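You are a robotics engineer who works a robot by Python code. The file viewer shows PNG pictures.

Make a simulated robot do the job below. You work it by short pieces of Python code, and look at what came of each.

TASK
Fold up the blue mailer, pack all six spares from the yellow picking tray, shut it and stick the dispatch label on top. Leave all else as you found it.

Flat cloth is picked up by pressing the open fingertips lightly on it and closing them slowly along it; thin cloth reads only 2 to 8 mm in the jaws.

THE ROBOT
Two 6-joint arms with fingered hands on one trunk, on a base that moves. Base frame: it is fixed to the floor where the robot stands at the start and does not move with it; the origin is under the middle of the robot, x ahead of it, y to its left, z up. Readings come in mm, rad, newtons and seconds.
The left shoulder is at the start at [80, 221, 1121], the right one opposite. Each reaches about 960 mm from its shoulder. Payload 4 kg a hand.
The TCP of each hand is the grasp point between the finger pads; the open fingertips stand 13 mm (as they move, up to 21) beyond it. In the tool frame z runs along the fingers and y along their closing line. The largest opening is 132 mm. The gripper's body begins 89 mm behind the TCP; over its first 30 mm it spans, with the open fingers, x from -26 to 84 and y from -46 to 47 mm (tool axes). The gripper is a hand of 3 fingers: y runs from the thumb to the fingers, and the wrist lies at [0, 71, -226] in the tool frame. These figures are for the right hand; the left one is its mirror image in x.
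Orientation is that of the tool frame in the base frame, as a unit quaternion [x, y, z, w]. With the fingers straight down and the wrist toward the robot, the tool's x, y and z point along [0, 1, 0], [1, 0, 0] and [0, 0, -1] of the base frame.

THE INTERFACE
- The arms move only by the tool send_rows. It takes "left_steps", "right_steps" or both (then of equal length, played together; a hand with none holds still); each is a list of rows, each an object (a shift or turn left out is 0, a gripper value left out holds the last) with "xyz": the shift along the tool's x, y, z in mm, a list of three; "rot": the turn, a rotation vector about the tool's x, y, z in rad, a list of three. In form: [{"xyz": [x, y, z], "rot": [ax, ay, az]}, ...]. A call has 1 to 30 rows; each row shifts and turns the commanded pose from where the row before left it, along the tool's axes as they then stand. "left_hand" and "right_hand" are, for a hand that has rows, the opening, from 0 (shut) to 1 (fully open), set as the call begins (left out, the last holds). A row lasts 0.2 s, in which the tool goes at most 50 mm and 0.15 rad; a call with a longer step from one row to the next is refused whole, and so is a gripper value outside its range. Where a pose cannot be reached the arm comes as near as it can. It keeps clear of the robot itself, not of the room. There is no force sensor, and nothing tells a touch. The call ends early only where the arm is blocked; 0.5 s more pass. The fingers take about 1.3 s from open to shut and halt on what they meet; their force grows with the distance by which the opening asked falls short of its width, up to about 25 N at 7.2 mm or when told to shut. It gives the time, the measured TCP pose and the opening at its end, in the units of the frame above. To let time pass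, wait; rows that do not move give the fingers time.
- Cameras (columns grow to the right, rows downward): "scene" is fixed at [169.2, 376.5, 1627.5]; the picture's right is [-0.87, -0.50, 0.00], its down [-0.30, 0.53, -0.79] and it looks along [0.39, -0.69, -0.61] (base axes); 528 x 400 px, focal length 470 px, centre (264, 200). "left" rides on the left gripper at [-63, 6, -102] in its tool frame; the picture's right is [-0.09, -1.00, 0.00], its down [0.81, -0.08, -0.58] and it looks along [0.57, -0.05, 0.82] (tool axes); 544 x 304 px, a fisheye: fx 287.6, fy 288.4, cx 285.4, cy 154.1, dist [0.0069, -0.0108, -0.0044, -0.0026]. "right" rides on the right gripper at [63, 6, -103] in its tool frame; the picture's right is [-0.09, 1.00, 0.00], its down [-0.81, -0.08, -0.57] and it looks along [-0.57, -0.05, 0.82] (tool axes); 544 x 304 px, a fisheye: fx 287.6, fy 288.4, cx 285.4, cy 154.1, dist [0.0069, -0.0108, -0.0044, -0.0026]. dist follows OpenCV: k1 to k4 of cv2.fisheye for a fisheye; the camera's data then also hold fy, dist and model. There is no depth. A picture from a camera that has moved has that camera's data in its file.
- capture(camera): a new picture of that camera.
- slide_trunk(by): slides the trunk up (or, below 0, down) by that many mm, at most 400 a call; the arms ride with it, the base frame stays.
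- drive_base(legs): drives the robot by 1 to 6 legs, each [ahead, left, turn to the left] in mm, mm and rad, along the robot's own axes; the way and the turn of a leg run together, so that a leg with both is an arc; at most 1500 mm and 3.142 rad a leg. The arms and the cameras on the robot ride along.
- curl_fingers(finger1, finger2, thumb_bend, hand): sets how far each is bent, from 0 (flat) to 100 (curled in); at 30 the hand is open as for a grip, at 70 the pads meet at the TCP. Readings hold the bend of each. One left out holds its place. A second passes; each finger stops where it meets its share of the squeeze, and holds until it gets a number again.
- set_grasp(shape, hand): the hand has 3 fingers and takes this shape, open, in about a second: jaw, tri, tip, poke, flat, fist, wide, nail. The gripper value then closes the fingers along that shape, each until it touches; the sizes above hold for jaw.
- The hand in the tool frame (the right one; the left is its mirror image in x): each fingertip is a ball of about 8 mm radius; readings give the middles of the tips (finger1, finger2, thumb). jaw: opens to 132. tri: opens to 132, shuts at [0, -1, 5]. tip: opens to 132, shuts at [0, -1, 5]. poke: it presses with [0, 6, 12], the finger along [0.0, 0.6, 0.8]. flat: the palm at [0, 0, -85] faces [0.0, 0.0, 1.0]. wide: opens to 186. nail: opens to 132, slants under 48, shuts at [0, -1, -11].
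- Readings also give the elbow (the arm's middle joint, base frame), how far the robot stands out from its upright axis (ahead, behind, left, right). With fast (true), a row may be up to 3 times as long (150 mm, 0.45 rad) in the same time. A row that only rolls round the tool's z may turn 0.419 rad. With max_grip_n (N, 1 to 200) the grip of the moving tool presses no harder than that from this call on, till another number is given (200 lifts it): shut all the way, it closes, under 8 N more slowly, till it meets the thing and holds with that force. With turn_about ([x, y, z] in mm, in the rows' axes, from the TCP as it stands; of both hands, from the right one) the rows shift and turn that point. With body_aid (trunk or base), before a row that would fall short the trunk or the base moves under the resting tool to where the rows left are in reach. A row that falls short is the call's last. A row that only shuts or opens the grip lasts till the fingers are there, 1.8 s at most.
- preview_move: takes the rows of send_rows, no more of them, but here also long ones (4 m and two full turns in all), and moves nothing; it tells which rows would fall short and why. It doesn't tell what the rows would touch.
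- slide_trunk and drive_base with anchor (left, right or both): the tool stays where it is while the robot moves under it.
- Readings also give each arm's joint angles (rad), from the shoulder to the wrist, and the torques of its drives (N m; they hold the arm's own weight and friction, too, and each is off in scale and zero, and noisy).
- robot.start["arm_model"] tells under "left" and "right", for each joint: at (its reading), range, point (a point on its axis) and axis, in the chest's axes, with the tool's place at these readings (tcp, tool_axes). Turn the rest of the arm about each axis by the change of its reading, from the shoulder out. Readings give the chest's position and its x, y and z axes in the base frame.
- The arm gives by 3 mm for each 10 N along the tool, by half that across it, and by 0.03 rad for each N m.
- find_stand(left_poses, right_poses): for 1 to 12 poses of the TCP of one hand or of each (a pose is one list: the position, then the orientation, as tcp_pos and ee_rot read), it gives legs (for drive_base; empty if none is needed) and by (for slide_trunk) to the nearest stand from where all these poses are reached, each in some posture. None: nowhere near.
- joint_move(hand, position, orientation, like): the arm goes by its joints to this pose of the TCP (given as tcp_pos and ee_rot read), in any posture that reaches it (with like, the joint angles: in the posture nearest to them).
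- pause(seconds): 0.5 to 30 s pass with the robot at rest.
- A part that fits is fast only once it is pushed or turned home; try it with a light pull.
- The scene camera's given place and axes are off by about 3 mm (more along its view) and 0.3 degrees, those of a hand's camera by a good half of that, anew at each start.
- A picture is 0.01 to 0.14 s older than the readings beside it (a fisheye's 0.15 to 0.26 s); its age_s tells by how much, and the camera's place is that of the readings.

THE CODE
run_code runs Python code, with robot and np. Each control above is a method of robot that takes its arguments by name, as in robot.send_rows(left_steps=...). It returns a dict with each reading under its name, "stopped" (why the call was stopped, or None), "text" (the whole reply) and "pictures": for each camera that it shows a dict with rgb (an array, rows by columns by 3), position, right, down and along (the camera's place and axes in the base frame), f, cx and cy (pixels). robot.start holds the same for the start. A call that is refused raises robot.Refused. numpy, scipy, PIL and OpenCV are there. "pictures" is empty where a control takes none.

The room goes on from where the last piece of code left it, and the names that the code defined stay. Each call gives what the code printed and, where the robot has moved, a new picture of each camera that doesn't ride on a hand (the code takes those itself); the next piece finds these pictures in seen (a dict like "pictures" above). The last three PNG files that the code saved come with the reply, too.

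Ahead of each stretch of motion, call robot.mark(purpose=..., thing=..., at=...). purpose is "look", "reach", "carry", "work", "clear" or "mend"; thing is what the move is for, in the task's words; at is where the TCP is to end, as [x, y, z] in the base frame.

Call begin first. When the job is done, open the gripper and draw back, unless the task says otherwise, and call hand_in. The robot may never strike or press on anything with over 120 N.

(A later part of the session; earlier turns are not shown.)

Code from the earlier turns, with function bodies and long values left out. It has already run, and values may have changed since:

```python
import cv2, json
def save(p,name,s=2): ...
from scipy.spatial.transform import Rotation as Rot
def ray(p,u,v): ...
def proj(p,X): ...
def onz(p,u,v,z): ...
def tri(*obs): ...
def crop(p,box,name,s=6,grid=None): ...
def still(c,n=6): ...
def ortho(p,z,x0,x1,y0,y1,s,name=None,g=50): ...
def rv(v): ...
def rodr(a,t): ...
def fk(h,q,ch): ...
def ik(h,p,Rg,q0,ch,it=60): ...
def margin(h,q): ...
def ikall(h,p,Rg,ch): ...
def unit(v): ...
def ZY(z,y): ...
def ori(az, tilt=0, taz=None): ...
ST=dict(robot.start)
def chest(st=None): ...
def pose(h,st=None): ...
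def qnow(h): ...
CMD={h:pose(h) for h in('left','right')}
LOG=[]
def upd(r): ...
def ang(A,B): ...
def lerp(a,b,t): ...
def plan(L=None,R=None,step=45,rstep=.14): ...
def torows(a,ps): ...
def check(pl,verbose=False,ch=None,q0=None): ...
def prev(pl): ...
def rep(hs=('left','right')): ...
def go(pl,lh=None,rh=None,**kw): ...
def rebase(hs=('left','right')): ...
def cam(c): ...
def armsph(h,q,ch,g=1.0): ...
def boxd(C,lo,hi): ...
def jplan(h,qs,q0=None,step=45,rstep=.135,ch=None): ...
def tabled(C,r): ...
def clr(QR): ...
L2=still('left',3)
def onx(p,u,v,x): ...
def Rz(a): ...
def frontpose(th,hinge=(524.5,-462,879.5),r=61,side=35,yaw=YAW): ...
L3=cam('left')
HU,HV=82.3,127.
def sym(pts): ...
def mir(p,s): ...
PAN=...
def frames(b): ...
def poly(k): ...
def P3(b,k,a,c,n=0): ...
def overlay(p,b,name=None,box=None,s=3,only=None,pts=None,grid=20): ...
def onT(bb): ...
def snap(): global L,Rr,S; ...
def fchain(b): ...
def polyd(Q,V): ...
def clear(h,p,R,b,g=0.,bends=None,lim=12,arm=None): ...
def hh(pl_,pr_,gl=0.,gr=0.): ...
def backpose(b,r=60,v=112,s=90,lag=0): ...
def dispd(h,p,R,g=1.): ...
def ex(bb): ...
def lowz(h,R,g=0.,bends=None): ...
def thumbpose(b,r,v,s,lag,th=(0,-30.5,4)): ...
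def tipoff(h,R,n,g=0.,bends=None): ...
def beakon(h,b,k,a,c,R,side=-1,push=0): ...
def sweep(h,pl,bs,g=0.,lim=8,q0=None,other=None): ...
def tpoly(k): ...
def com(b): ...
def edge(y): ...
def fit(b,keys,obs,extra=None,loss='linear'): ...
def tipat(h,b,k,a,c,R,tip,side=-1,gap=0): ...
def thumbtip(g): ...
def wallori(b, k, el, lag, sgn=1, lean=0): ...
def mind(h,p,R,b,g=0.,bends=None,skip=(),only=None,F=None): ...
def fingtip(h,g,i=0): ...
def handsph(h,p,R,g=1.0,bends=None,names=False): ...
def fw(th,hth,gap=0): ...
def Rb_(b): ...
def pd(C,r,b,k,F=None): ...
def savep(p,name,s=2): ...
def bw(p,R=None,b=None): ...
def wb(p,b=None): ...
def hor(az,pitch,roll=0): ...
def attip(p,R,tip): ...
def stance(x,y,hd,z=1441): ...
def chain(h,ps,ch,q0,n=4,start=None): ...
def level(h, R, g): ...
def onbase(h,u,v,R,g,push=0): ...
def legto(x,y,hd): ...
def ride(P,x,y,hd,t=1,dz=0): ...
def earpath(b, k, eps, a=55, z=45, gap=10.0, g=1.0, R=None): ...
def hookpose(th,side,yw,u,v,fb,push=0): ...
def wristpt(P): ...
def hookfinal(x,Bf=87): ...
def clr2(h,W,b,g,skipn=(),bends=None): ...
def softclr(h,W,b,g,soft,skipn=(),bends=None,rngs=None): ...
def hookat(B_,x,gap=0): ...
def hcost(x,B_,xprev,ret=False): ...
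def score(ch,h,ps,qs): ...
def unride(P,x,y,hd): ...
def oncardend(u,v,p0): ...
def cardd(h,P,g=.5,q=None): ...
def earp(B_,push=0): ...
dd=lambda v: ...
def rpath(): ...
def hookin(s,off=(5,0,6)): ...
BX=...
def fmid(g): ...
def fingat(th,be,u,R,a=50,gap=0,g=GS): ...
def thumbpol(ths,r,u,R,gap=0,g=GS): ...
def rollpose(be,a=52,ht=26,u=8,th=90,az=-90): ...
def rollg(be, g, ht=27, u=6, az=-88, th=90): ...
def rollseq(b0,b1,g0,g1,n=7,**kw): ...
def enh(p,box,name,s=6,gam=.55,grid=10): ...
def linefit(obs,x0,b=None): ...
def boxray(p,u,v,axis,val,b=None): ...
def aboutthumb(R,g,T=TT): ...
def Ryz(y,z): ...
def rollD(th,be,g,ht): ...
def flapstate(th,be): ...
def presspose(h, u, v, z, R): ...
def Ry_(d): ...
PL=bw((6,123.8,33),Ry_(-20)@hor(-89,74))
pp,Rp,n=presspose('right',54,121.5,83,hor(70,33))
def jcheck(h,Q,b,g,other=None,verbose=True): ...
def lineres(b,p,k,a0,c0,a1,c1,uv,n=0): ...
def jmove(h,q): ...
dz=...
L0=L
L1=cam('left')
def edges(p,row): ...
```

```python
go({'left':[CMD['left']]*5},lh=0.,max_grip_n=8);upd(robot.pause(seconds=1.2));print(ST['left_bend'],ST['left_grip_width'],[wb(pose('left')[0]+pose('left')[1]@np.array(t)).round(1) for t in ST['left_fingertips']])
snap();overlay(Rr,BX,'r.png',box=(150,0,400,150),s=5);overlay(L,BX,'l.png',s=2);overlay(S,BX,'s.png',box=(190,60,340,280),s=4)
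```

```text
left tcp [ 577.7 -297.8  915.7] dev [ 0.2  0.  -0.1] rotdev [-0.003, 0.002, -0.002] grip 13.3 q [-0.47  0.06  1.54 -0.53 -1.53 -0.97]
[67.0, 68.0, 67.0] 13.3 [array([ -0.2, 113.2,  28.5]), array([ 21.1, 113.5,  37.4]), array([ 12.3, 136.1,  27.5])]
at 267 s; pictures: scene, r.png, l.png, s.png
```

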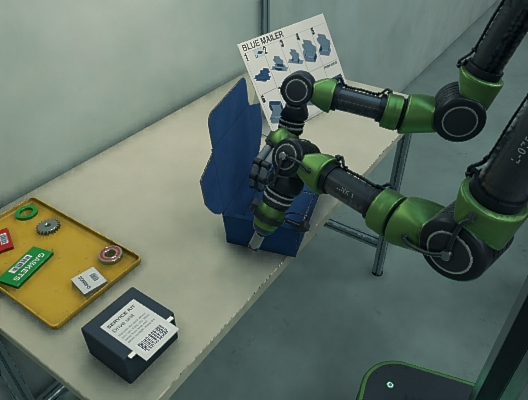

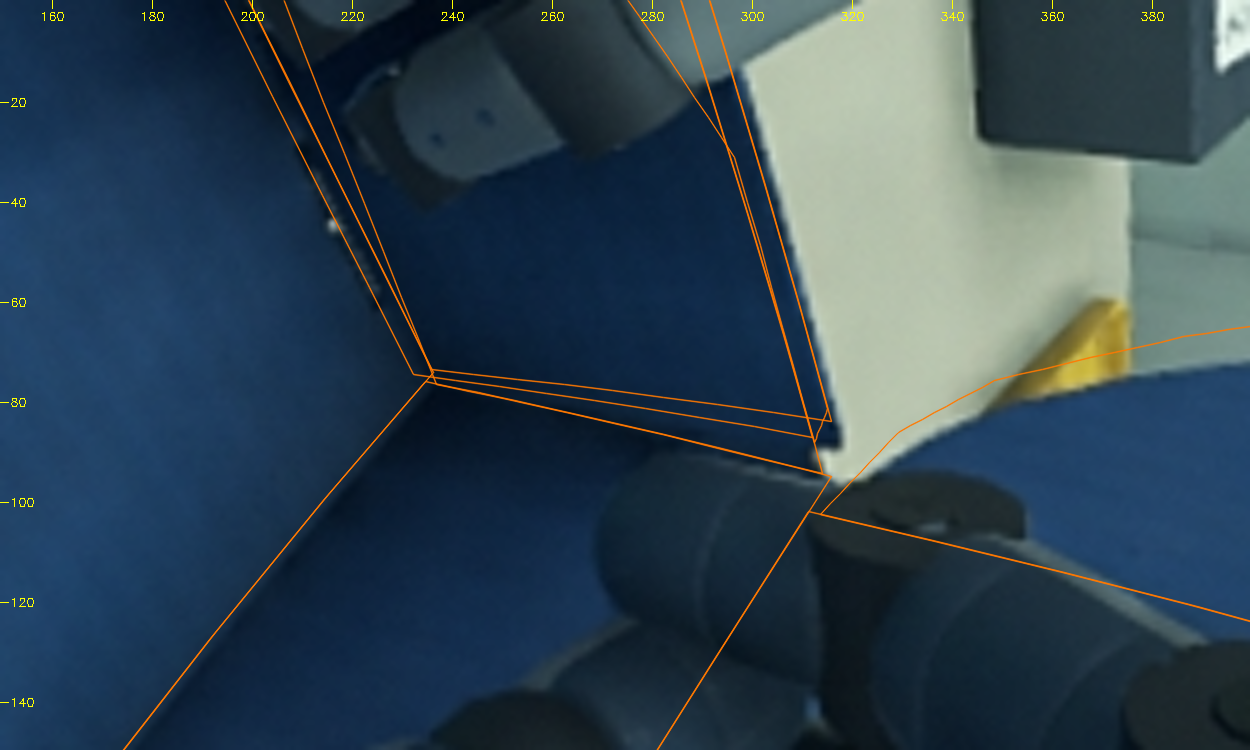

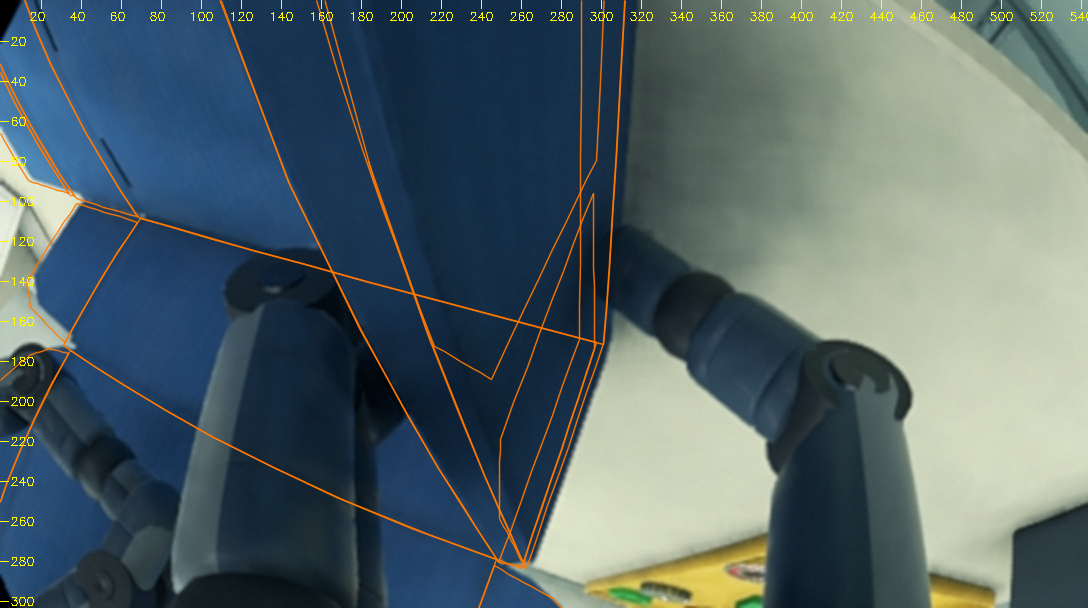

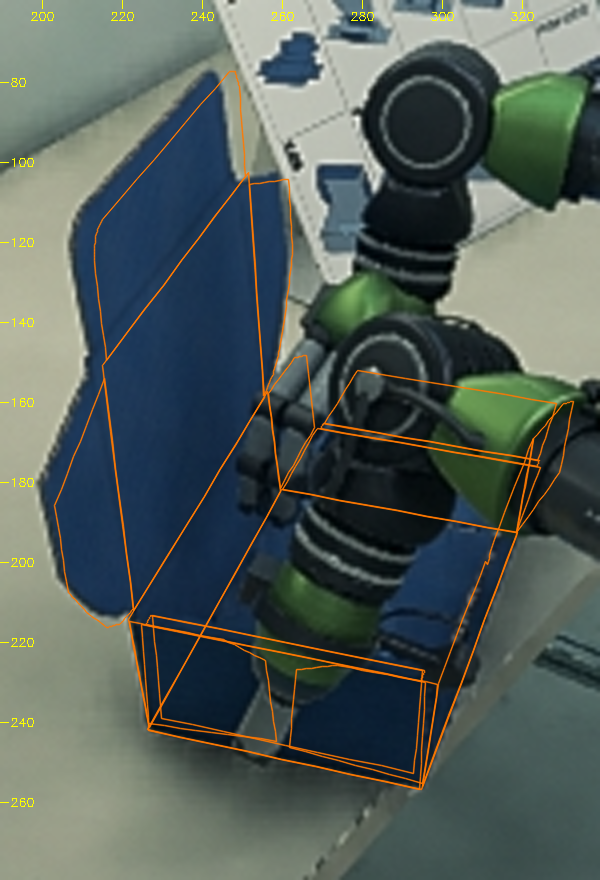

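```python
import inspect, types
g=globals()
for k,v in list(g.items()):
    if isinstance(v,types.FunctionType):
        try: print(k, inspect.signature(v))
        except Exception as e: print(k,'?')
print(BX)
print(pp, Rp, dz)
snap()
savep(S,'s.png') if False else None
from PIL import Image
Image.fromarray(S['rgb']).resize((1056,800),Image.LANCZOS).save('s.png')
Image.fromarray(L['rgb']).resize((1088,608),Image.LANCZOS).save('l.png')
Image.fromarray(Rr['rgb']).resize((1088,608),Image.LANCZOS).save('r.png')
```

```text
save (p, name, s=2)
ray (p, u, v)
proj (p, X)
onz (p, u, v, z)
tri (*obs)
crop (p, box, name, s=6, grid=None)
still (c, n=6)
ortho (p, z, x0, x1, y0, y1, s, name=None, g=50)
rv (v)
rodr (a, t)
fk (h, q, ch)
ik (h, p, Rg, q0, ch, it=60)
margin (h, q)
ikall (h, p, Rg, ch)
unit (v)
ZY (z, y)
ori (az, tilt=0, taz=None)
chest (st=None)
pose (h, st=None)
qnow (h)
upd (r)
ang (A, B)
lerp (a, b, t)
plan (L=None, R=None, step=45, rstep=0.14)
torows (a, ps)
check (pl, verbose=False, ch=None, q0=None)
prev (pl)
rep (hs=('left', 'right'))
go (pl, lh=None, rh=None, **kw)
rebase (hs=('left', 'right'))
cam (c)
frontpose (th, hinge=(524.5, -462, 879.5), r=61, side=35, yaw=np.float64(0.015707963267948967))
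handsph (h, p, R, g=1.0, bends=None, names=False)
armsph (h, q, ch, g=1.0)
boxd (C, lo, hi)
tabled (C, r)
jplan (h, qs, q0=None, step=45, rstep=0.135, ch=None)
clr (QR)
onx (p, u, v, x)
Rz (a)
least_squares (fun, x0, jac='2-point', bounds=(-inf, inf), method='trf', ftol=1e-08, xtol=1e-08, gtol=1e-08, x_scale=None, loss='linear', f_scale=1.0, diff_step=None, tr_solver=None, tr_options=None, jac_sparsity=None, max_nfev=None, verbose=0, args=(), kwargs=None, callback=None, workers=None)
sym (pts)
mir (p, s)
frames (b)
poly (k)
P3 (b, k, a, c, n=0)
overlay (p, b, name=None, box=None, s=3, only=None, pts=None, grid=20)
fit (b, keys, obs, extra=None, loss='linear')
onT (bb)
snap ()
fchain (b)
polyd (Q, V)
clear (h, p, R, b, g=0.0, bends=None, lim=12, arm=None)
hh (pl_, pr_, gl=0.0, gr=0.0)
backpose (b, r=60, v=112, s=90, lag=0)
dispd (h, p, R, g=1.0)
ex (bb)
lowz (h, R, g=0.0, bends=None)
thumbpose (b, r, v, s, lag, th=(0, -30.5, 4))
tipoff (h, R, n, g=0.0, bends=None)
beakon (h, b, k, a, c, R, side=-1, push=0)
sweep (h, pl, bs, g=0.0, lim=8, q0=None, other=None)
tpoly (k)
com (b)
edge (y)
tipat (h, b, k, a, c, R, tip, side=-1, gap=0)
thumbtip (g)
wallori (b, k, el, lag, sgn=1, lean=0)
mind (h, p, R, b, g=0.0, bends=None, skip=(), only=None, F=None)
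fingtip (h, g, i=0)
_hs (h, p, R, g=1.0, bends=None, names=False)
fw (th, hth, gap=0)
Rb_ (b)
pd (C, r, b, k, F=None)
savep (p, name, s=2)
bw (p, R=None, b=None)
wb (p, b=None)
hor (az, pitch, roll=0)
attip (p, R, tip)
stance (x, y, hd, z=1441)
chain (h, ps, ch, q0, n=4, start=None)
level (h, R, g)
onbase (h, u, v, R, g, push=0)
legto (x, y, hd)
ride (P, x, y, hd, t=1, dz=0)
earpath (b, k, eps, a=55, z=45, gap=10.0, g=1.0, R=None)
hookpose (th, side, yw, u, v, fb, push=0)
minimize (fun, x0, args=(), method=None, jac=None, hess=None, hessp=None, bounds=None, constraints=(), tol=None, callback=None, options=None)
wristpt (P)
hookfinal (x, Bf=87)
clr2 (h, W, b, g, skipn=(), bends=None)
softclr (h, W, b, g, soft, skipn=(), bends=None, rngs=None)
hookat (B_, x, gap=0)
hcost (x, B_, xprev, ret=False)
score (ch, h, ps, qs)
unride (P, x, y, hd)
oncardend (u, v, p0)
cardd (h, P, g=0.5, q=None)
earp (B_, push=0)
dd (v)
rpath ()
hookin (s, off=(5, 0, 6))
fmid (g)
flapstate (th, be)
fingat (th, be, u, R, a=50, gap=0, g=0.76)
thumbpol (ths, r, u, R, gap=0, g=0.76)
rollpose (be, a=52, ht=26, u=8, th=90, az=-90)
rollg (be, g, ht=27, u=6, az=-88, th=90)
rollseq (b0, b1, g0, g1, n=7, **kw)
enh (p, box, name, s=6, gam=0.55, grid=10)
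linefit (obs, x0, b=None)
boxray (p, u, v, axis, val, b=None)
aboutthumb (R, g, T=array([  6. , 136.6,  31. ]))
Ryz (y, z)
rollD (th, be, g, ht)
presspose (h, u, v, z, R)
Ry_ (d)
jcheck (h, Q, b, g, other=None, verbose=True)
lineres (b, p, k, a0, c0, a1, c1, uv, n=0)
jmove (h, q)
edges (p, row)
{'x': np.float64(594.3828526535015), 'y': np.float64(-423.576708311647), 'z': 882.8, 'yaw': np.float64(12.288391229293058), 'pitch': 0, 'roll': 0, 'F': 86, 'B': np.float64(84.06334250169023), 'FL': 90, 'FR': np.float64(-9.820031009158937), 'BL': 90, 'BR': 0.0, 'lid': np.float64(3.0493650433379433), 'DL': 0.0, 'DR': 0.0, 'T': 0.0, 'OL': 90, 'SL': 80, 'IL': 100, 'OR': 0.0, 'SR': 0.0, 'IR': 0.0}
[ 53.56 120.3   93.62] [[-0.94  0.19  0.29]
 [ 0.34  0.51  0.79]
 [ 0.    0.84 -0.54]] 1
at 271 s; pictures: s.png, l.png, r.png
```

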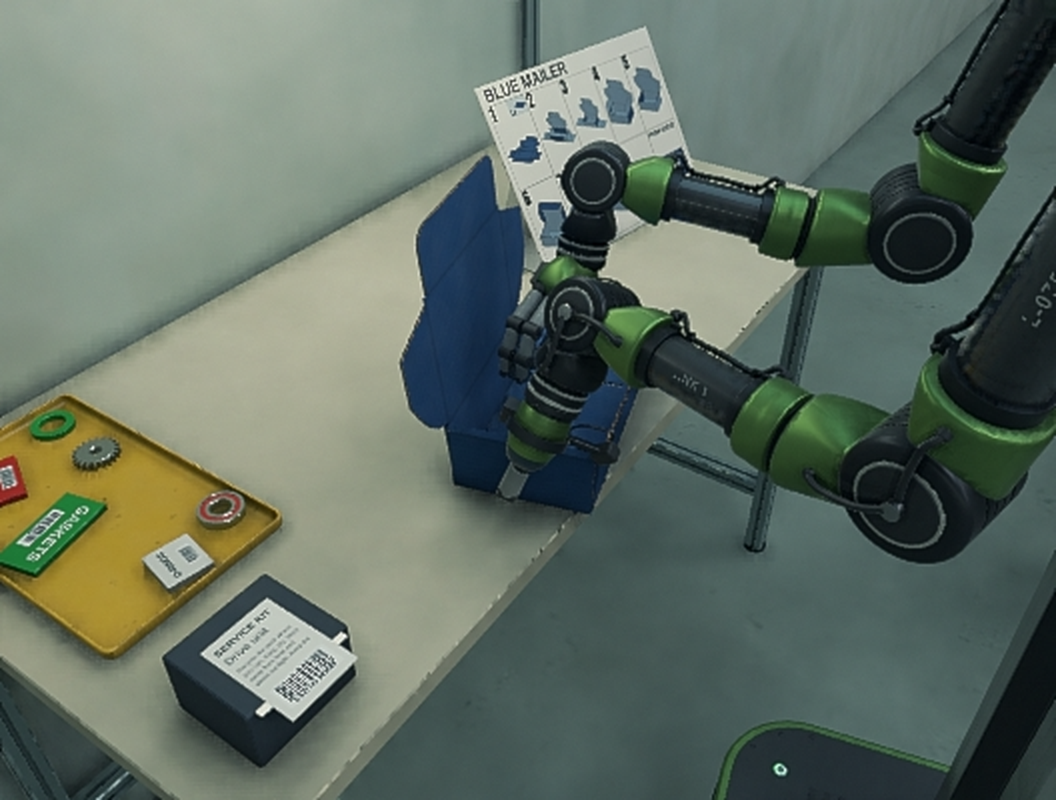

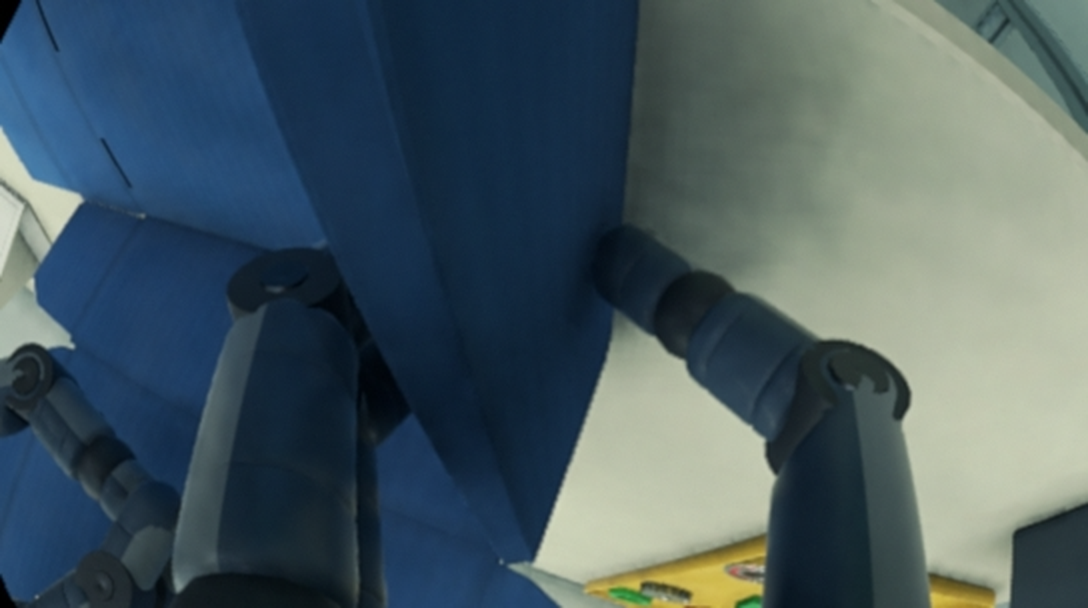

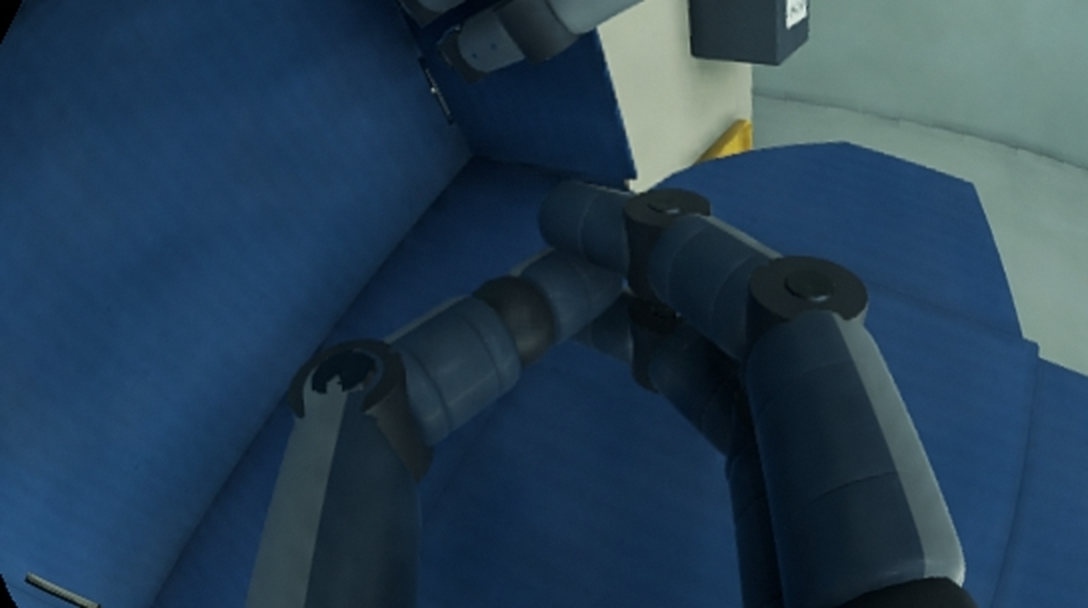

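```python
print(PAN)
print(HU,HV)
print(ST.keys())
print(CMD)
enh(Rr,(180,0,330,110),'a.png',s=7,gam=0.55)
```

```text
{'F': ('base', (-82.3, 0), (-1, 0), [(0, 124.3), (78.5, 124.3), (78.5, 11), (68, 0), (68, 0), (78.5, -11), (78.5, -124.3), (0, -124.3)]), 'B': ('base', (82.3, 0), (1, 0), [(0, 124.5), (79.5, 124.5), (79.5, -124.5), (0, -124.5)]), 'FL': ('F', (0, -124.3), (0, -1), [(0, 2.5), (79, 2.5), (79, 62), (56, 73), (0, 78)]), 'FR': ('F', (0, 124.3), (0, 1), [(0, -2.5), (79, -2.5), (79, -62), (56, -73), (0, -78)]), 'BL': ('B', (0, 124.5), (0, 1), [(0, -2.5), (79, -2.5), (79, -62), (56, -73), (0, -78)]), 'BR': ('B', (0, -124.5), (0, -1), [(0, 2.5), (79, 2.5), (79, 62), (56, 73), (0, 78)]), 'lid': ('B', (79.5, 0), (1, 0), [(0, 116.5), (160, 116.5), (160, -116.5), (0, -116.5)]), 'DL': ('lid', (0, 116.5), (0, 1), [(0, -2), (20, -6), (36, -16), (56, -42), (73, -68), (73, -122), (0, -152)]), 'DR': ('lid', (0, -116.5), (0, -1), [(0, 2), (20, 6), (36, 16), (56, 42), (73, 68), (73, 122), (0, 152)]), 'T': ('lid', (160, 0), (1, 0), [(0, 111), (57, 111), (68, 106), (72, 96), (72, -96), (68, -106), (57, -111), (0, -111)]), 'OL': ('base', (0, 127.0), (0, 1), [(0, 81.5), (80, 81.5), (80, -81.5), (0, -81.5)]), 'SL': ('OL', (80, 0), (1, 0), [(0, 79), (7.5, 79), (7.5, -79), (0, -79)]), 'IL': ('SL', (7.5, 0), (1, 0), [(0, 78), (77, 76), (77, -76), (0, -78)]), 'OR': ('base', (0, -127.0), (0, -1), [(0, 81.5), (80, 81.5), (80, -81.5), (0, -81.5)]), 'SR': ('OR', (80, 0), (1, 0), [(0, 79), (7.5, 79), (7.5, -79), (0, -79)]), 'IR': ('SR', (7.5, 0), (1, 0), [(0, 78), (77, 76), (77, -76), (0, -78)])}
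82.3 127.0
dict_keys(['stopped', 'text', 'time', 'left_tcp_pos', 'left_ee_rot', 'left_grip_width', 'left_shape', 'left_bend', 'left_fingertips', 'left_joint angles', 'left_joint torques', 'left_elbow', 'right_tcp_pos', 'right_ee_rot', 'right_grip_width', 'right_shape', 'right_bend', 'right_fingertips', 'right_joint angles', 'right_joint torques', 'right_elbow', 'trunk travel left (down, up)', 'robot x, y, heading', 'stands out', 'chest position', 'chest axes', 'pictures', 'arm_model', "left joints allow a turn about the tool's z of", "right joints allow a turn about the tool's z of", 'taken', 'right hand out of reach, approached as far as the arm can'])
{'left': (array([ 577.5 , -297.84,  915.8 ]), array([[ 0.92,  0.11,  0.38],
       [ 0.2 , -0.96, -0.2 ],
       [ 0.34,  0.26, -0.9 ]])), 'right': (array([ 619.49, -371.75,  998.42]), array([[-0.99,  0.07,  0.11],
       [ 0.13,  0.54,  0.83],
       [ 0.  ,  0.84, -0.54]]))}
at 271 s; pictures: a.png
```

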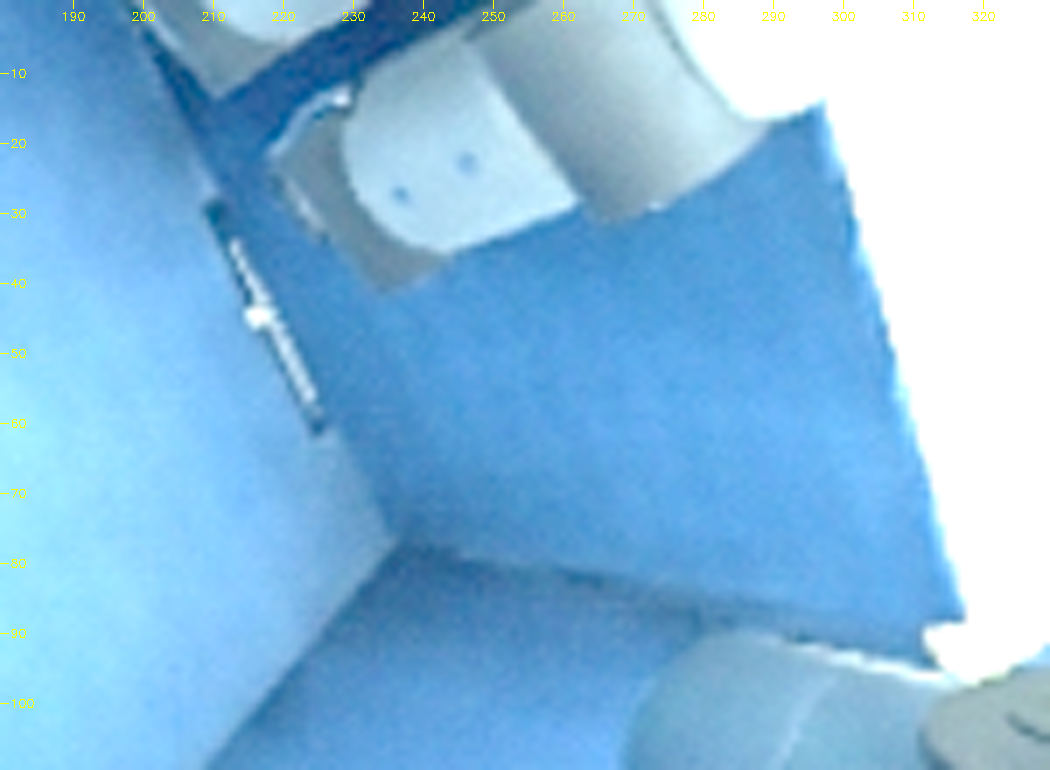

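```python
P0=bw(pp+[-4,-6,12],Rp);P1=bw(pp+[-2,3,1],Rp);P2=bw(pp+[-2,3,-15],Rp)
pl=plan(R=[P0,P1,P2,P2],step=[45,10,6,6])
sweep('right',pl['right'],BX,0.,lim=6,other=(CMD['left'],0.05))
print([edges(L,r) for r in (20,60,100)])
L0,R0=L,Rr
```

```text
0 [ 619. -337.  993.] m0.45  [] (20, 'f2p', 'f1tip')
1 [ 618. -301.  988.] m0.50  [] (19, 'f2p', 'thm')
2 [ 619. -297.  983.] m0.52  [] (17, 'f2m', 'thm')
3 [ 619. -292.  977.] m0.54  ['BL:thd 4i', 'OL:thtip 3i', 'SL:thd -1o', 'IL:thd -1o'] (15, 'f2m', 'thm')
4 [ 619. -292.  972.] m0.55  ['BL:thtip -1i', 'OL:thtip -2i', 'SL:thd -5o', 'IL:thd -5o'] (14, 'f2m', 'thm')
5 [ 619. -292.  967.] m0.57  ['BL:thtip -6i', 'OL:thtip -6i', 'SL:thtip -8o', 'IL:thd -7o'] (13, 'f2m', 'thm')
6 [ 619. -292.  961.] m0.58  ['BL:thtip -9i', 'OL:thtip -7i', 'SL:f2tip -7i', 'IL:thd -7o'] (12, 'f2m', 'thm')
7 [ 619. -292.  961.] m0.58  ['BL:thtip -9i', 'OL:thtip -7i', 'SL:f2tip -7i', 'IL:thd -7o'] (12, 'f2m', 'thm')
[(122, 186, 318), (137, 196, 315), (116, 207, 311)]
at 271 s; pictures: none, as the robot has not moved
```

```python
robot.mark(purpose='work',thing='left wall top of the blue mailer',at=[float(x) for x in P2[0]])
r=go(pl)
snap()
print([edges(L,r_) for r_ in (20,60,100)]);rep()
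a=np.hstack([L0['rgb'][0:304,90:350],L['rgb'][0:304,90:350]]);Image.fromarray((np.clip(a/110.,0,1)**.7*255).astype(np.uint8)).resize((1300,760),Image.BICUBIC).save('a.png')
Image.fromarray(Rr['rgb']).resize((1088,608),Image.LANCZOS).save('r.png')
```

```text
right tcp [ 618.4 -293.2  970.4] dev [-0.1 -1.1  9. ] rotdev [0.011, -0.008, 0.001] grip 0.1 q [-0.26  0.2   1.41  0.26 -1.44 -1.02]
[(126, 191, 316), (142, 202, 314), (146, 213, 311)]
left tcp [ 575.8 -297.2  915.5] dev [-1.7  0.6 -0.3] rotdev [-0.003, 0.002, -0.002] grip 10.9 q [-0.47  0.07  1.54 -0.53 -1.53 -0.97]
right tcp [ 618.4 -293.2  970.4] dev [-0.1 -1.1  9. ] rotdev [0.011, -0.008, 0.001] grip 0.1 q [-0.26  0.2   1.41  0.26 -1.44 -1.02]
at 274 s; pictures: scene, a.png, r.png
```

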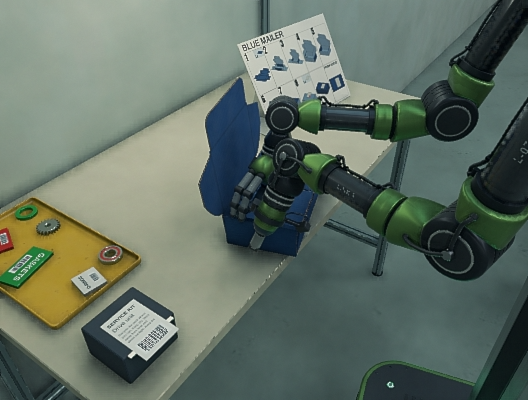

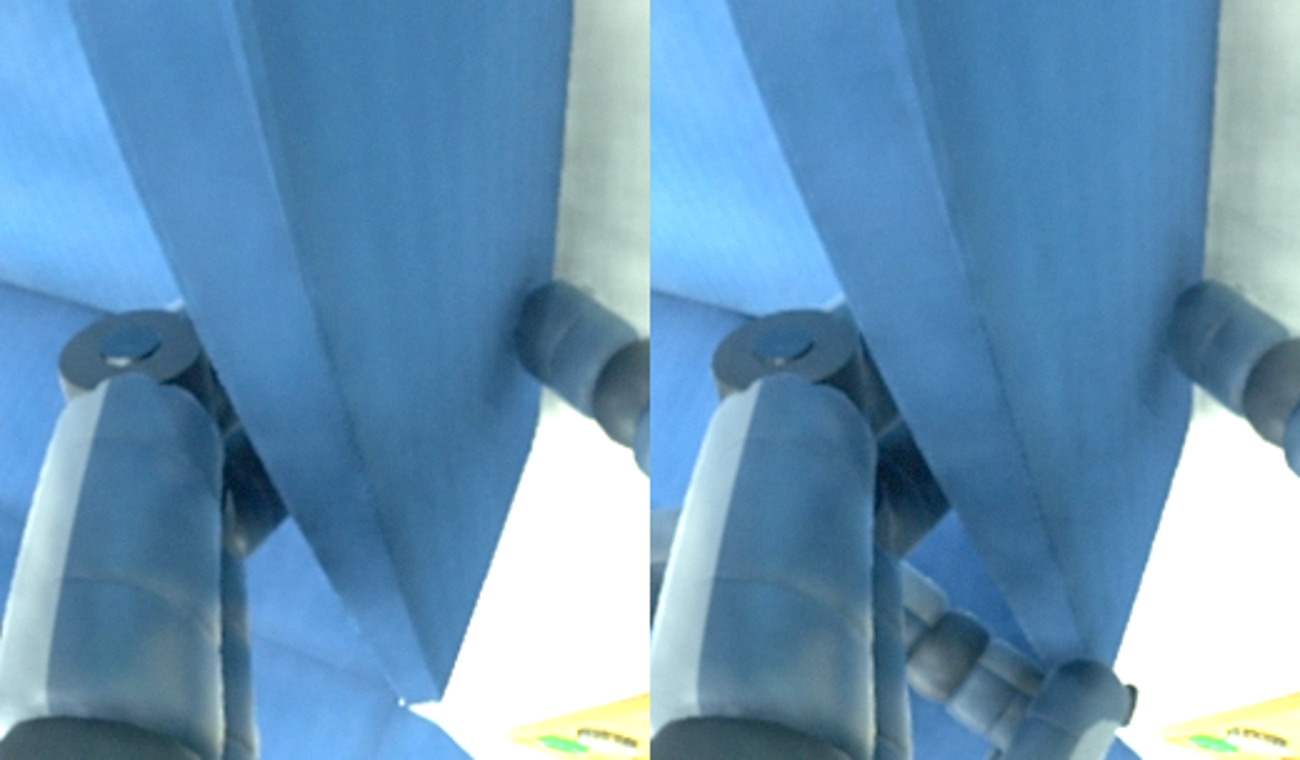

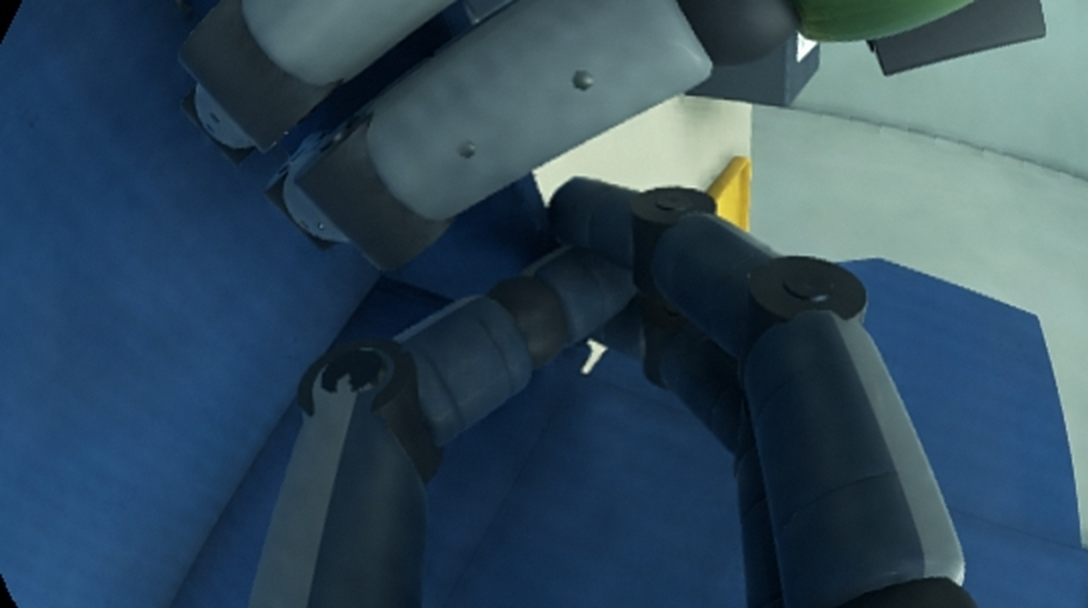

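```python
def zoom(p,box,s,gain=1.,gam=1.):
    x0,y0,x1,y1=box;a=(np.clip(p['rgb'][y0:y1,x0:x1]/255.*gain,0,1)**gam*255).astype(np.uint8)
    return cv2.resize(a,None,fx=s,fy=s,interpolation=cv2.INTER_CUBIC)
a=np.hstack([zoom(R0,(0,244,60,304),10,1.6,.8),zoom(R0,(190,15,250,75),10,1.6,.8)]);Image.fromarray(a).save('a.png')
print(wb(R0['position']),wb(L0['position']))
for k in ['R2','R3','R4','R5','R0_','L1','L2','L3','La']:
    print(k,wb(g[k]['position']).round(),g[k]['along'])
Image.fromarray(np.vstack([np.hstack([g[k]['rgb'] for k in ks]) for ks in (['R2','R3','R4'],['R5','R0_','L1'],['L2','L3','La'])])).save('b.png')
```

```text
[-53.09 -11.69 176.5 ] [-84.96 149.28 104.1 ]
R2 [-283. -168.   -7.] [0.34 0.94 0.05]
R3 [-206. -111.  -11.] [0.33 0.94 0.06]
R4 [-205. -110.  -10.] [0.33 0.94 0.05]
R5 [-172. -118.   74.] [ 0.24  0.94 -0.23]
R0_ [-37.  65. 149.] [ 0.66  0.58 -0.49]
L1 [-85. 150. 104.] [ 0.83 -0.   -0.56]
L2 [ 27. 437. 293.] [ 0.03 -0.84 -0.54]
L3 [ 26. 436. 294.] [ 0.03 -0.84 -0.54]
La [ 60. 255.  70.] [ 0.67 -0.73 -0.12]
at 274 s; pictures: a.png, b.png
```

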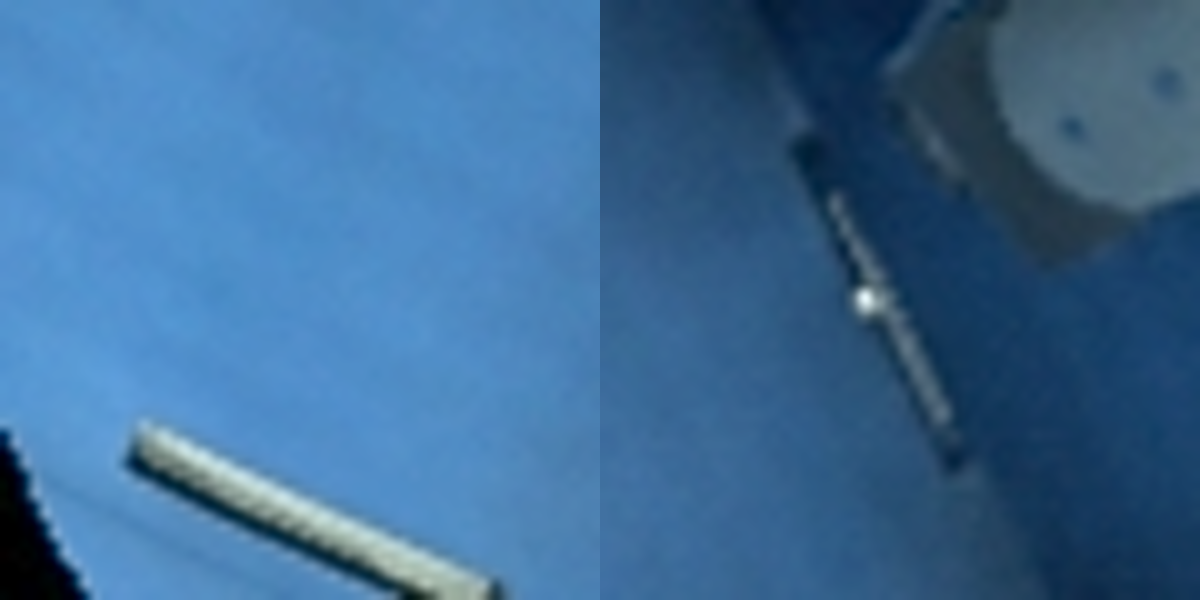

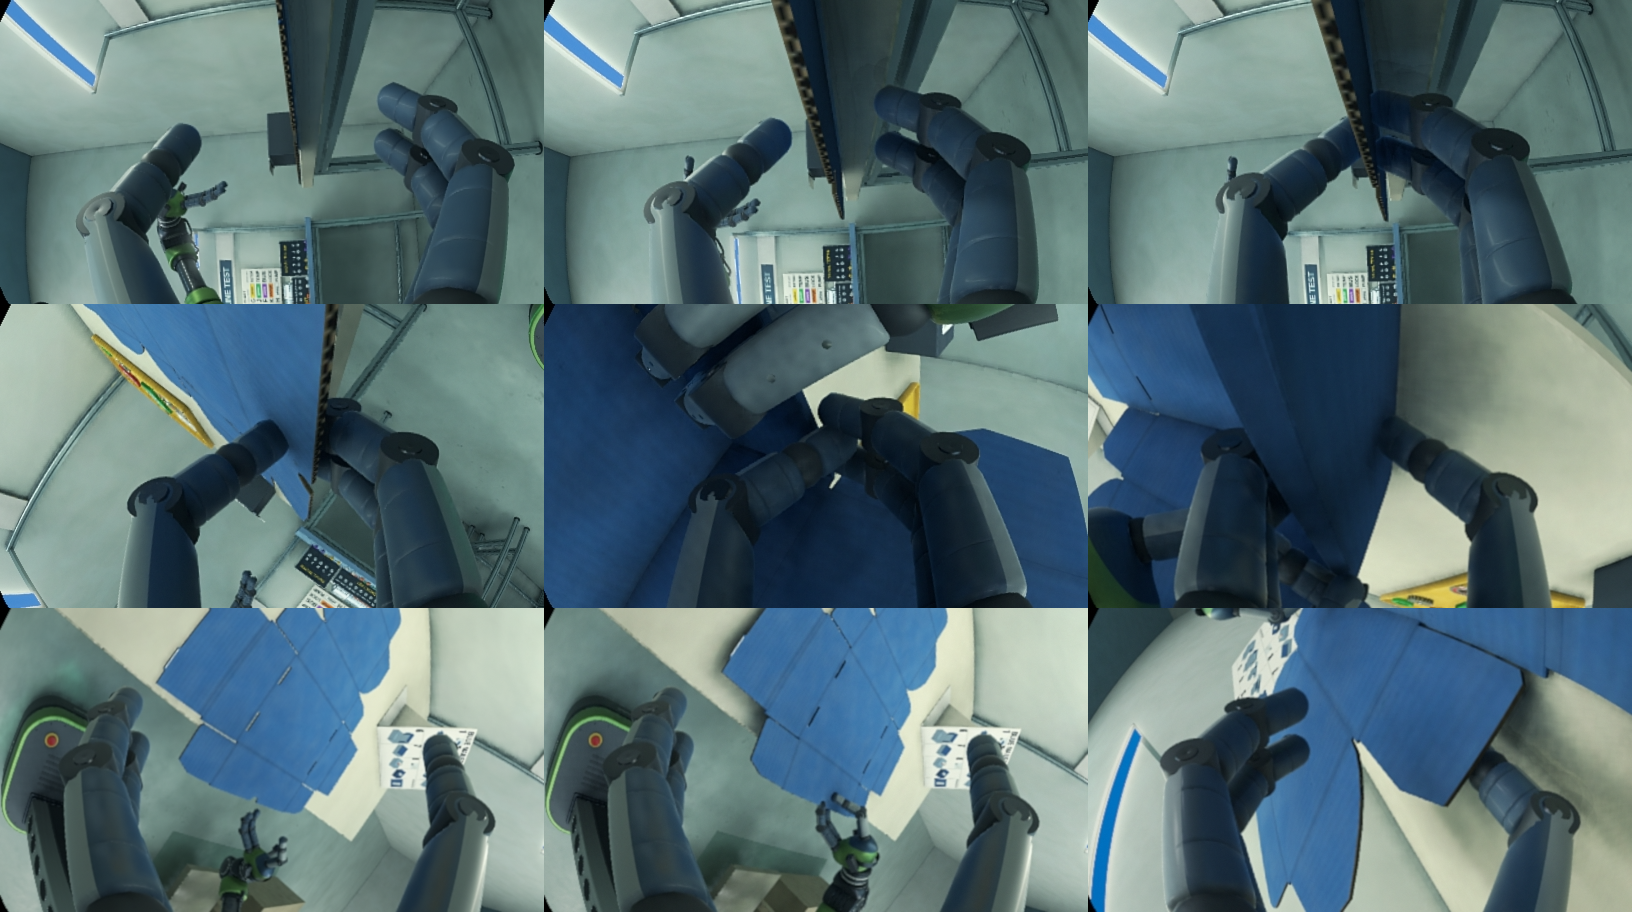

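```python
a=np.hstack([zoom(L2,(145,25,205,85),10,1.,.8),zoom(L3,(160,10,220,70),10,1.,.8)]);Image.fromarray(a).save('a.png')
for uv in [(209.5,29),(225,61.5),(211.3,28),(213,34.5),(224,57),(216.3,44.5),(218,43.5)]:
    print(uv,boxray(R0,*uv,2,1.2),boxray(R0,*uv,2,3.6))
for uv in [(12.5,290),(14,286),(49,302.5)]:
    print(uv,boxray(R0,*uv,2,1.2))
print(R0['rgb'][38:52,210:224].sum(2))
```

```text
(209.5, 29) [ 30.5 122.2   1.2] [ 29.4 120.4   3.6]
(225, 61.5) [ 63.4 121.3   1.2] [ 61.8 119.5   3.6]
(211.3, 28) [ 30.9 124.3   1.2] [ 29.8 122.4   3.6]
(213, 34.5) [ 36.4 122.9   1.2] [ 35.2 121.    3.6]
(224, 57) [ 59.5 122.5   1.2] [ 57.9 120.7   3.6]
(216.3, 44.5) [ 45.4 121.3   1.2] [ 44.  119.5   3.6]
(218, 43.5) [ 45.8 123.3   1.2] [ 44.5 121.5   3.6]
(12.5, 290) [  29.5 -117.9    1.2]
(14, 286) [  29.4 -114.1    1.2]
(49, 302.5) [  61.5 -114.4    1.2]
[[126 127 109  76 121 110  76  65  70  70  74  76  77  74]
 [133 134 116  75  59 146 110  75  69  74  75  72  69  73]
 [125 126 120  96  53 134 148  97  66  69  76  77  72  72]
 [125 125 127 111  79  62 153 119  81  71  78  78  76  81]
 [125 126 121 114  95  49 135 170 115  71  73  77  76  76]
 [127 125 120 117  96  70 134 153 113  75  73  78  77  74]
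 [126 123 119 110 104 184 423 228 179 119  68  73  76  74]
 [123 121 117 113 105 181 371 277 197 114  72  72  77  78]
 [125 125 119 115 108 126 183 136 141 161 119  74  75  76]
 [120 125 119 118 115 108  99  72  88 146 114  72  71  76]
 [124 120 119 117 120 111 101  91  71 130 148 113  66  71]
 [124 125 124 119 121 114 112 103  79  99 174 135  68  65]
 [126 121 123 121 121 117 116 111  93  75 152 144 100  65]
 [132 126 124 123 122 118 116 112 112  82 105 153 130  72]]
at 274 s; pictures: a.png
```

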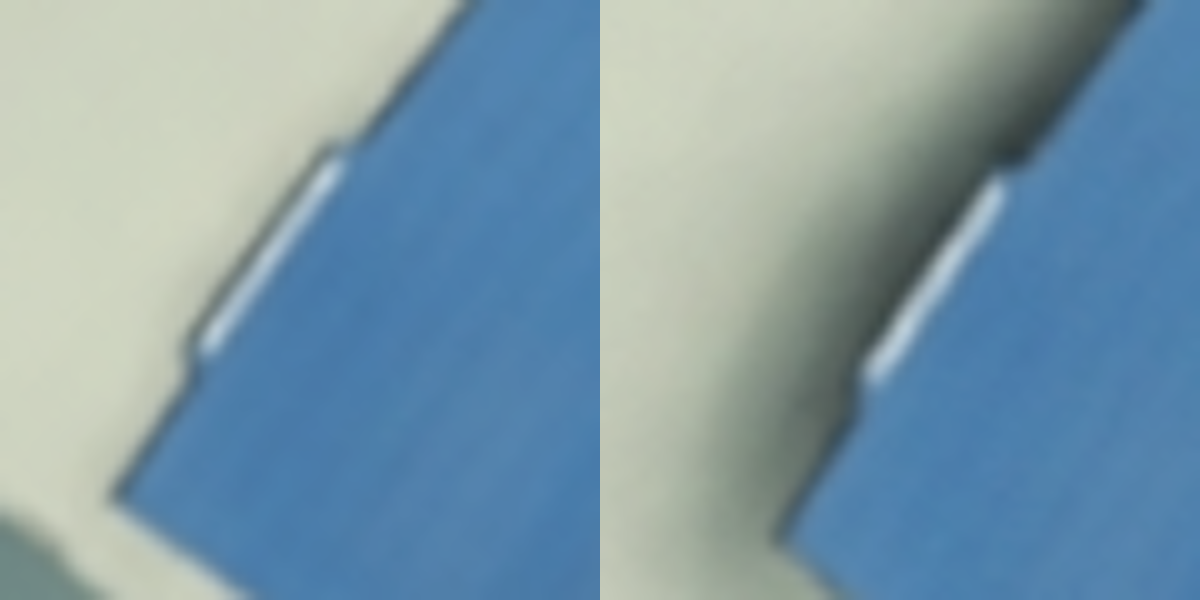

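```python
def tipsb(e,h):
    p=np.array(e[h+'_tcp_pos']);R=Rot.from_quat(e[h+'_ee_rot']).as_matrix();return wb(p+np.array(e[h+'_fingertips'])@R.T)
for e in LOG[-18:]:
    T=tipsb(e,'left');print(round(e['time'],1), e['left_grip_width'], T.round(1).tolist(), 'thick',(T[2,1]-T[:2,1]-16).round(1))
print(tipsb(LOG[-1],'right').round(1))
print([ (round(e['time']),e['right_grip_width']) for e in LOG[:40]])
```

```text
234.3 12.5 [[-2.9, 115.0, 28.3], [19.6, 114.7, 36.3], [9.7, 136.4, 28.5]] thick [5.5 5.7]
235.1 12.5 [[-2.9, 115.0, 28.3], [19.6, 114.7, 36.3], [9.7, 136.4, 28.5]] thick [5.5 5.7]
237.2 11.1 [[-2.6, 112.7, 28.9], [19.9, 112.5, 37.1], [10.0, 134.2, 29.2]] thick [5.5 5.7]
239.8 11.1 [[-2.9, 113.2, 29.0], [19.5, 113.0, 37.2], [9.7, 134.7, 29.3]] thick [5.5 5.7]
241.7 11.1 [[-2.9, 113.3, 29.0], [19.6, 113.1, 37.2], [9.7, 134.8, 29.3]] thick [5.5 5.7]
243.8 10.6 [[-2.0, 113.8, 28.8], [20.5, 113.6, 37.0], [11.2, 135.2, 27.6]] thick [5.4 5.7]
245.3 10.3 [[-2.2, 113.7, 28.4], [20.3, 113.4, 36.6], [10.9, 135.1, 27.2]] thick [5.4 5.7]
245.8 10.3 [[-2.1, 113.7, 28.4], [20.4, 113.4, 36.6], [11.0, 135.1, 27.2]] thick [5.4 5.7]
247.1 9.8 [[-2.0, 113.7, 28.4], [20.5, 113.5, 36.5], [11.2, 133.7, 27.5]] thick [4.  4.2]
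247.7 9.8 [[-1.9, 113.7, 28.4], [21.4, 114.3, 36.6], [11.3, 133.7, 27.5]] thick [4.  3.3]
248.4 9.8 [[-2.1, 113.7, 28.3], [21.2, 114.4, 36.5], [11.1, 133.7, 27.4]] thick [4.  3.3]
248.9 9.8 [[-1.2, 113.6, 29.0], [22.1, 114.3, 37.2], [12.0, 133.6, 28.1]] thick [4.  3.3]
250.4 9.9 [[-0.6, 113.1, 28.8], [22.8, 113.3, 36.0], [12.6, 133.1, 28.0]] thick [3.9 3.7]
255.9 16.4 [[-1.0, 109.2, 28.2], [22.2, 110.0, 36.8], [13.2, 139.6, 25.3]] thick [14.4 13.6]
257.1 16.8 [[-1.0, 107.1, 28.9], [21.7, 108.7, 37.1], [13.9, 141.1, 24.7]] thick [18.  16.3]
263.0 13.3 [[-0.2, 113.2, 28.5], [21.1, 113.5, 37.4], [12.3, 136.1, 27.5]] thick [6.9 6.6]
264.7 13.3 [[-0.2, 113.2, 28.5], [21.1, 113.5, 37.4], [12.3, 136.1, 27.5]] thick [6.9 6.6]
273.5 10.9 [[-2.0, 114.8, 28.2], [20.8, 115.7, 36.0], [10.5, 137.8, 26.2]] thick [6.9 6.1]
[[ 42.1 132.9  86.8]
 [ 64.8 123.9  88.5]
 [ 52.1 124.   90.6]]
[(6, 131.8), (10, 131.8), (16, 78.7), (19, 78.7), (20, 38.9), (22, 1.1), (25, 0.5), (27, 0.1), (32, 0.2), (35, 0.2), (38, 0.1), (40, 0.1), (44, 120.4), (46, 86.1), (50, 0.0), (54, 0.0), (56, 0.0), (58, 0.0), (60, 0.0), (61, 0.0), (65, 0.0), (66, 0.0), (67, 0.0), (68, 0.0), (71, 0.0), (74, 0.0), (77, 0.0), (80, 0.0), (82, 0.0), (83, 0.0), (86, 0.0), (90, 58.8), (94, 57.3), (97, 57.3), (98, 66.0), (110, 58.8), (113, 58.8), (114, 58.8), (115, 58.8), (117, 58.8)]
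at 274 s; pictures: none, as the robot has not moved
```

```python
for e in LOG[-12:]: print(round(e['time'],1),e['right_fingertips'],e['right_bend'],tipsb(e,'right').round(1).tolist())
enh(R0,(0,230,90,304),'a.png',s=12,gam=2.0)
enh(L,(0,0,130,200),'b.png',s=5,gam=1.5)
enh(Rr,(230,70,370,200),'c.png',s=7,gam=.7)
```

```text
245.3 [[12.1, 1.2, 4.1], [-11.8, 2.6, 4.3], [0.2, 1.3, -1.0]] [73.0, 73.0, 75.0] [[42.3, 129.3, 88.1], [65.0, 122.1, 89.2], [52.0, 121.3, 90.9]]
245.8 [[12.0, 4.3, 4.4], [-12.0, 4.1, 5.6], [0.4, 1.6, 0.4]] [72.0, 72.0, 74.0] [[42.9, 130.8, 90.4], [65.8, 123.5, 89.7], [52.2, 122.3, 90.3]]
247.1 [[12.5, 3.0, 6.2], [-12.0, 4.1, 5.6], [0.4, 1.6, 0.4]] [72.0, 72.0, 73.0] [[42.9, 131.8, 88.6], [66.0, 123.6, 89.8], [52.4, 122.4, 90.5]]
247.7 [[11.3, 3.7, 4.5], [-12.0, 4.1, 5.6], [-0.1, 3.6, -0.5]] [72.0, 71.0, 74.0] [[43.1, 130.9, 89.7], [65.4, 124.1, 89.4], [52.4, 123.0, 92.3]]
248.4 [[12.0, 2.4, 5.3], [-12.0, 4.1, 5.6], [-0.1, 4.3, -0.7]] [72.0, 71.0, 74.0] [[42.6, 131.1, 87.2], [65.5, 124.0, 88.6], [52.6, 123.2, 92.1]]
248.9 [[11.3, 3.1, 5.4], [-12.0, 4.1, 5.6], [-0.1, 4.3, -0.7]] [72.0, 71.0, 74.0] [[43.5, 131.2, 87.5], [65.6, 123.9, 88.3], [52.6, 123.1, 91.8]]
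250.4 [[11.9, 2.4, 4.4], [-12.0, 2.4, 4.6], [-0.2, 1.1, 0.7]] [72.0, 72.0, 73.0] [[25.6, 54.0, 116.0], [48.1, 46.0, 115.9], [35.6, 46.3, 116.9]]
255.9 [[12.7, 0.6, 4.1], [-12.7, 1.1, 3.4], [0.7, 0.7, 0.3]] [73.0, 73.0, 73.0] [[24.2, 53.2, 114.5], [48.0, 44.2, 115.3], [34.4, 46.1, 116.6]]
257.1 [[12.7, 0.6, 4.1], [-12.7, 1.1, 3.4], [0.7, 0.7, 0.3]] [73.0, 73.0, 73.0] [[24.2, 53.2, 114.6], [48.0, 44.2, 115.4], [34.4, 46.1, 116.7]]
263.0 [[12.7, 0.6, 4.1], [-12.7, 1.1, 3.4], [0.7, 0.7, 0.3]] [73.0, 73.0, 73.0] [[24.2, 53.2, 114.5], [48.0, 44.2, 115.2], [34.4, 46.1, 116.6]]
264.7 [[12.7, 0.6, 4.1], [-12.7, 1.1, 3.4], [0.7, 0.7, 0.3]] [73.0, 73.0, 73.0] [[24.2, 53.2, 114.5], [48.0, 44.2, 115.2], [34.4, 46.1, 116.6]]
273.5 [[12.2, 3.1, 6.2], [-12.2, 4.0, 4.8], [-0.3, 3.6, 0.0]] [72.0, 71.0, 72.0] [[42.1, 132.9, 86.8], [64.8, 123.9, 88.5], [52.1, 124.0, 90.6]]
at 274 s; pictures: a.png, b.png, c.png
```

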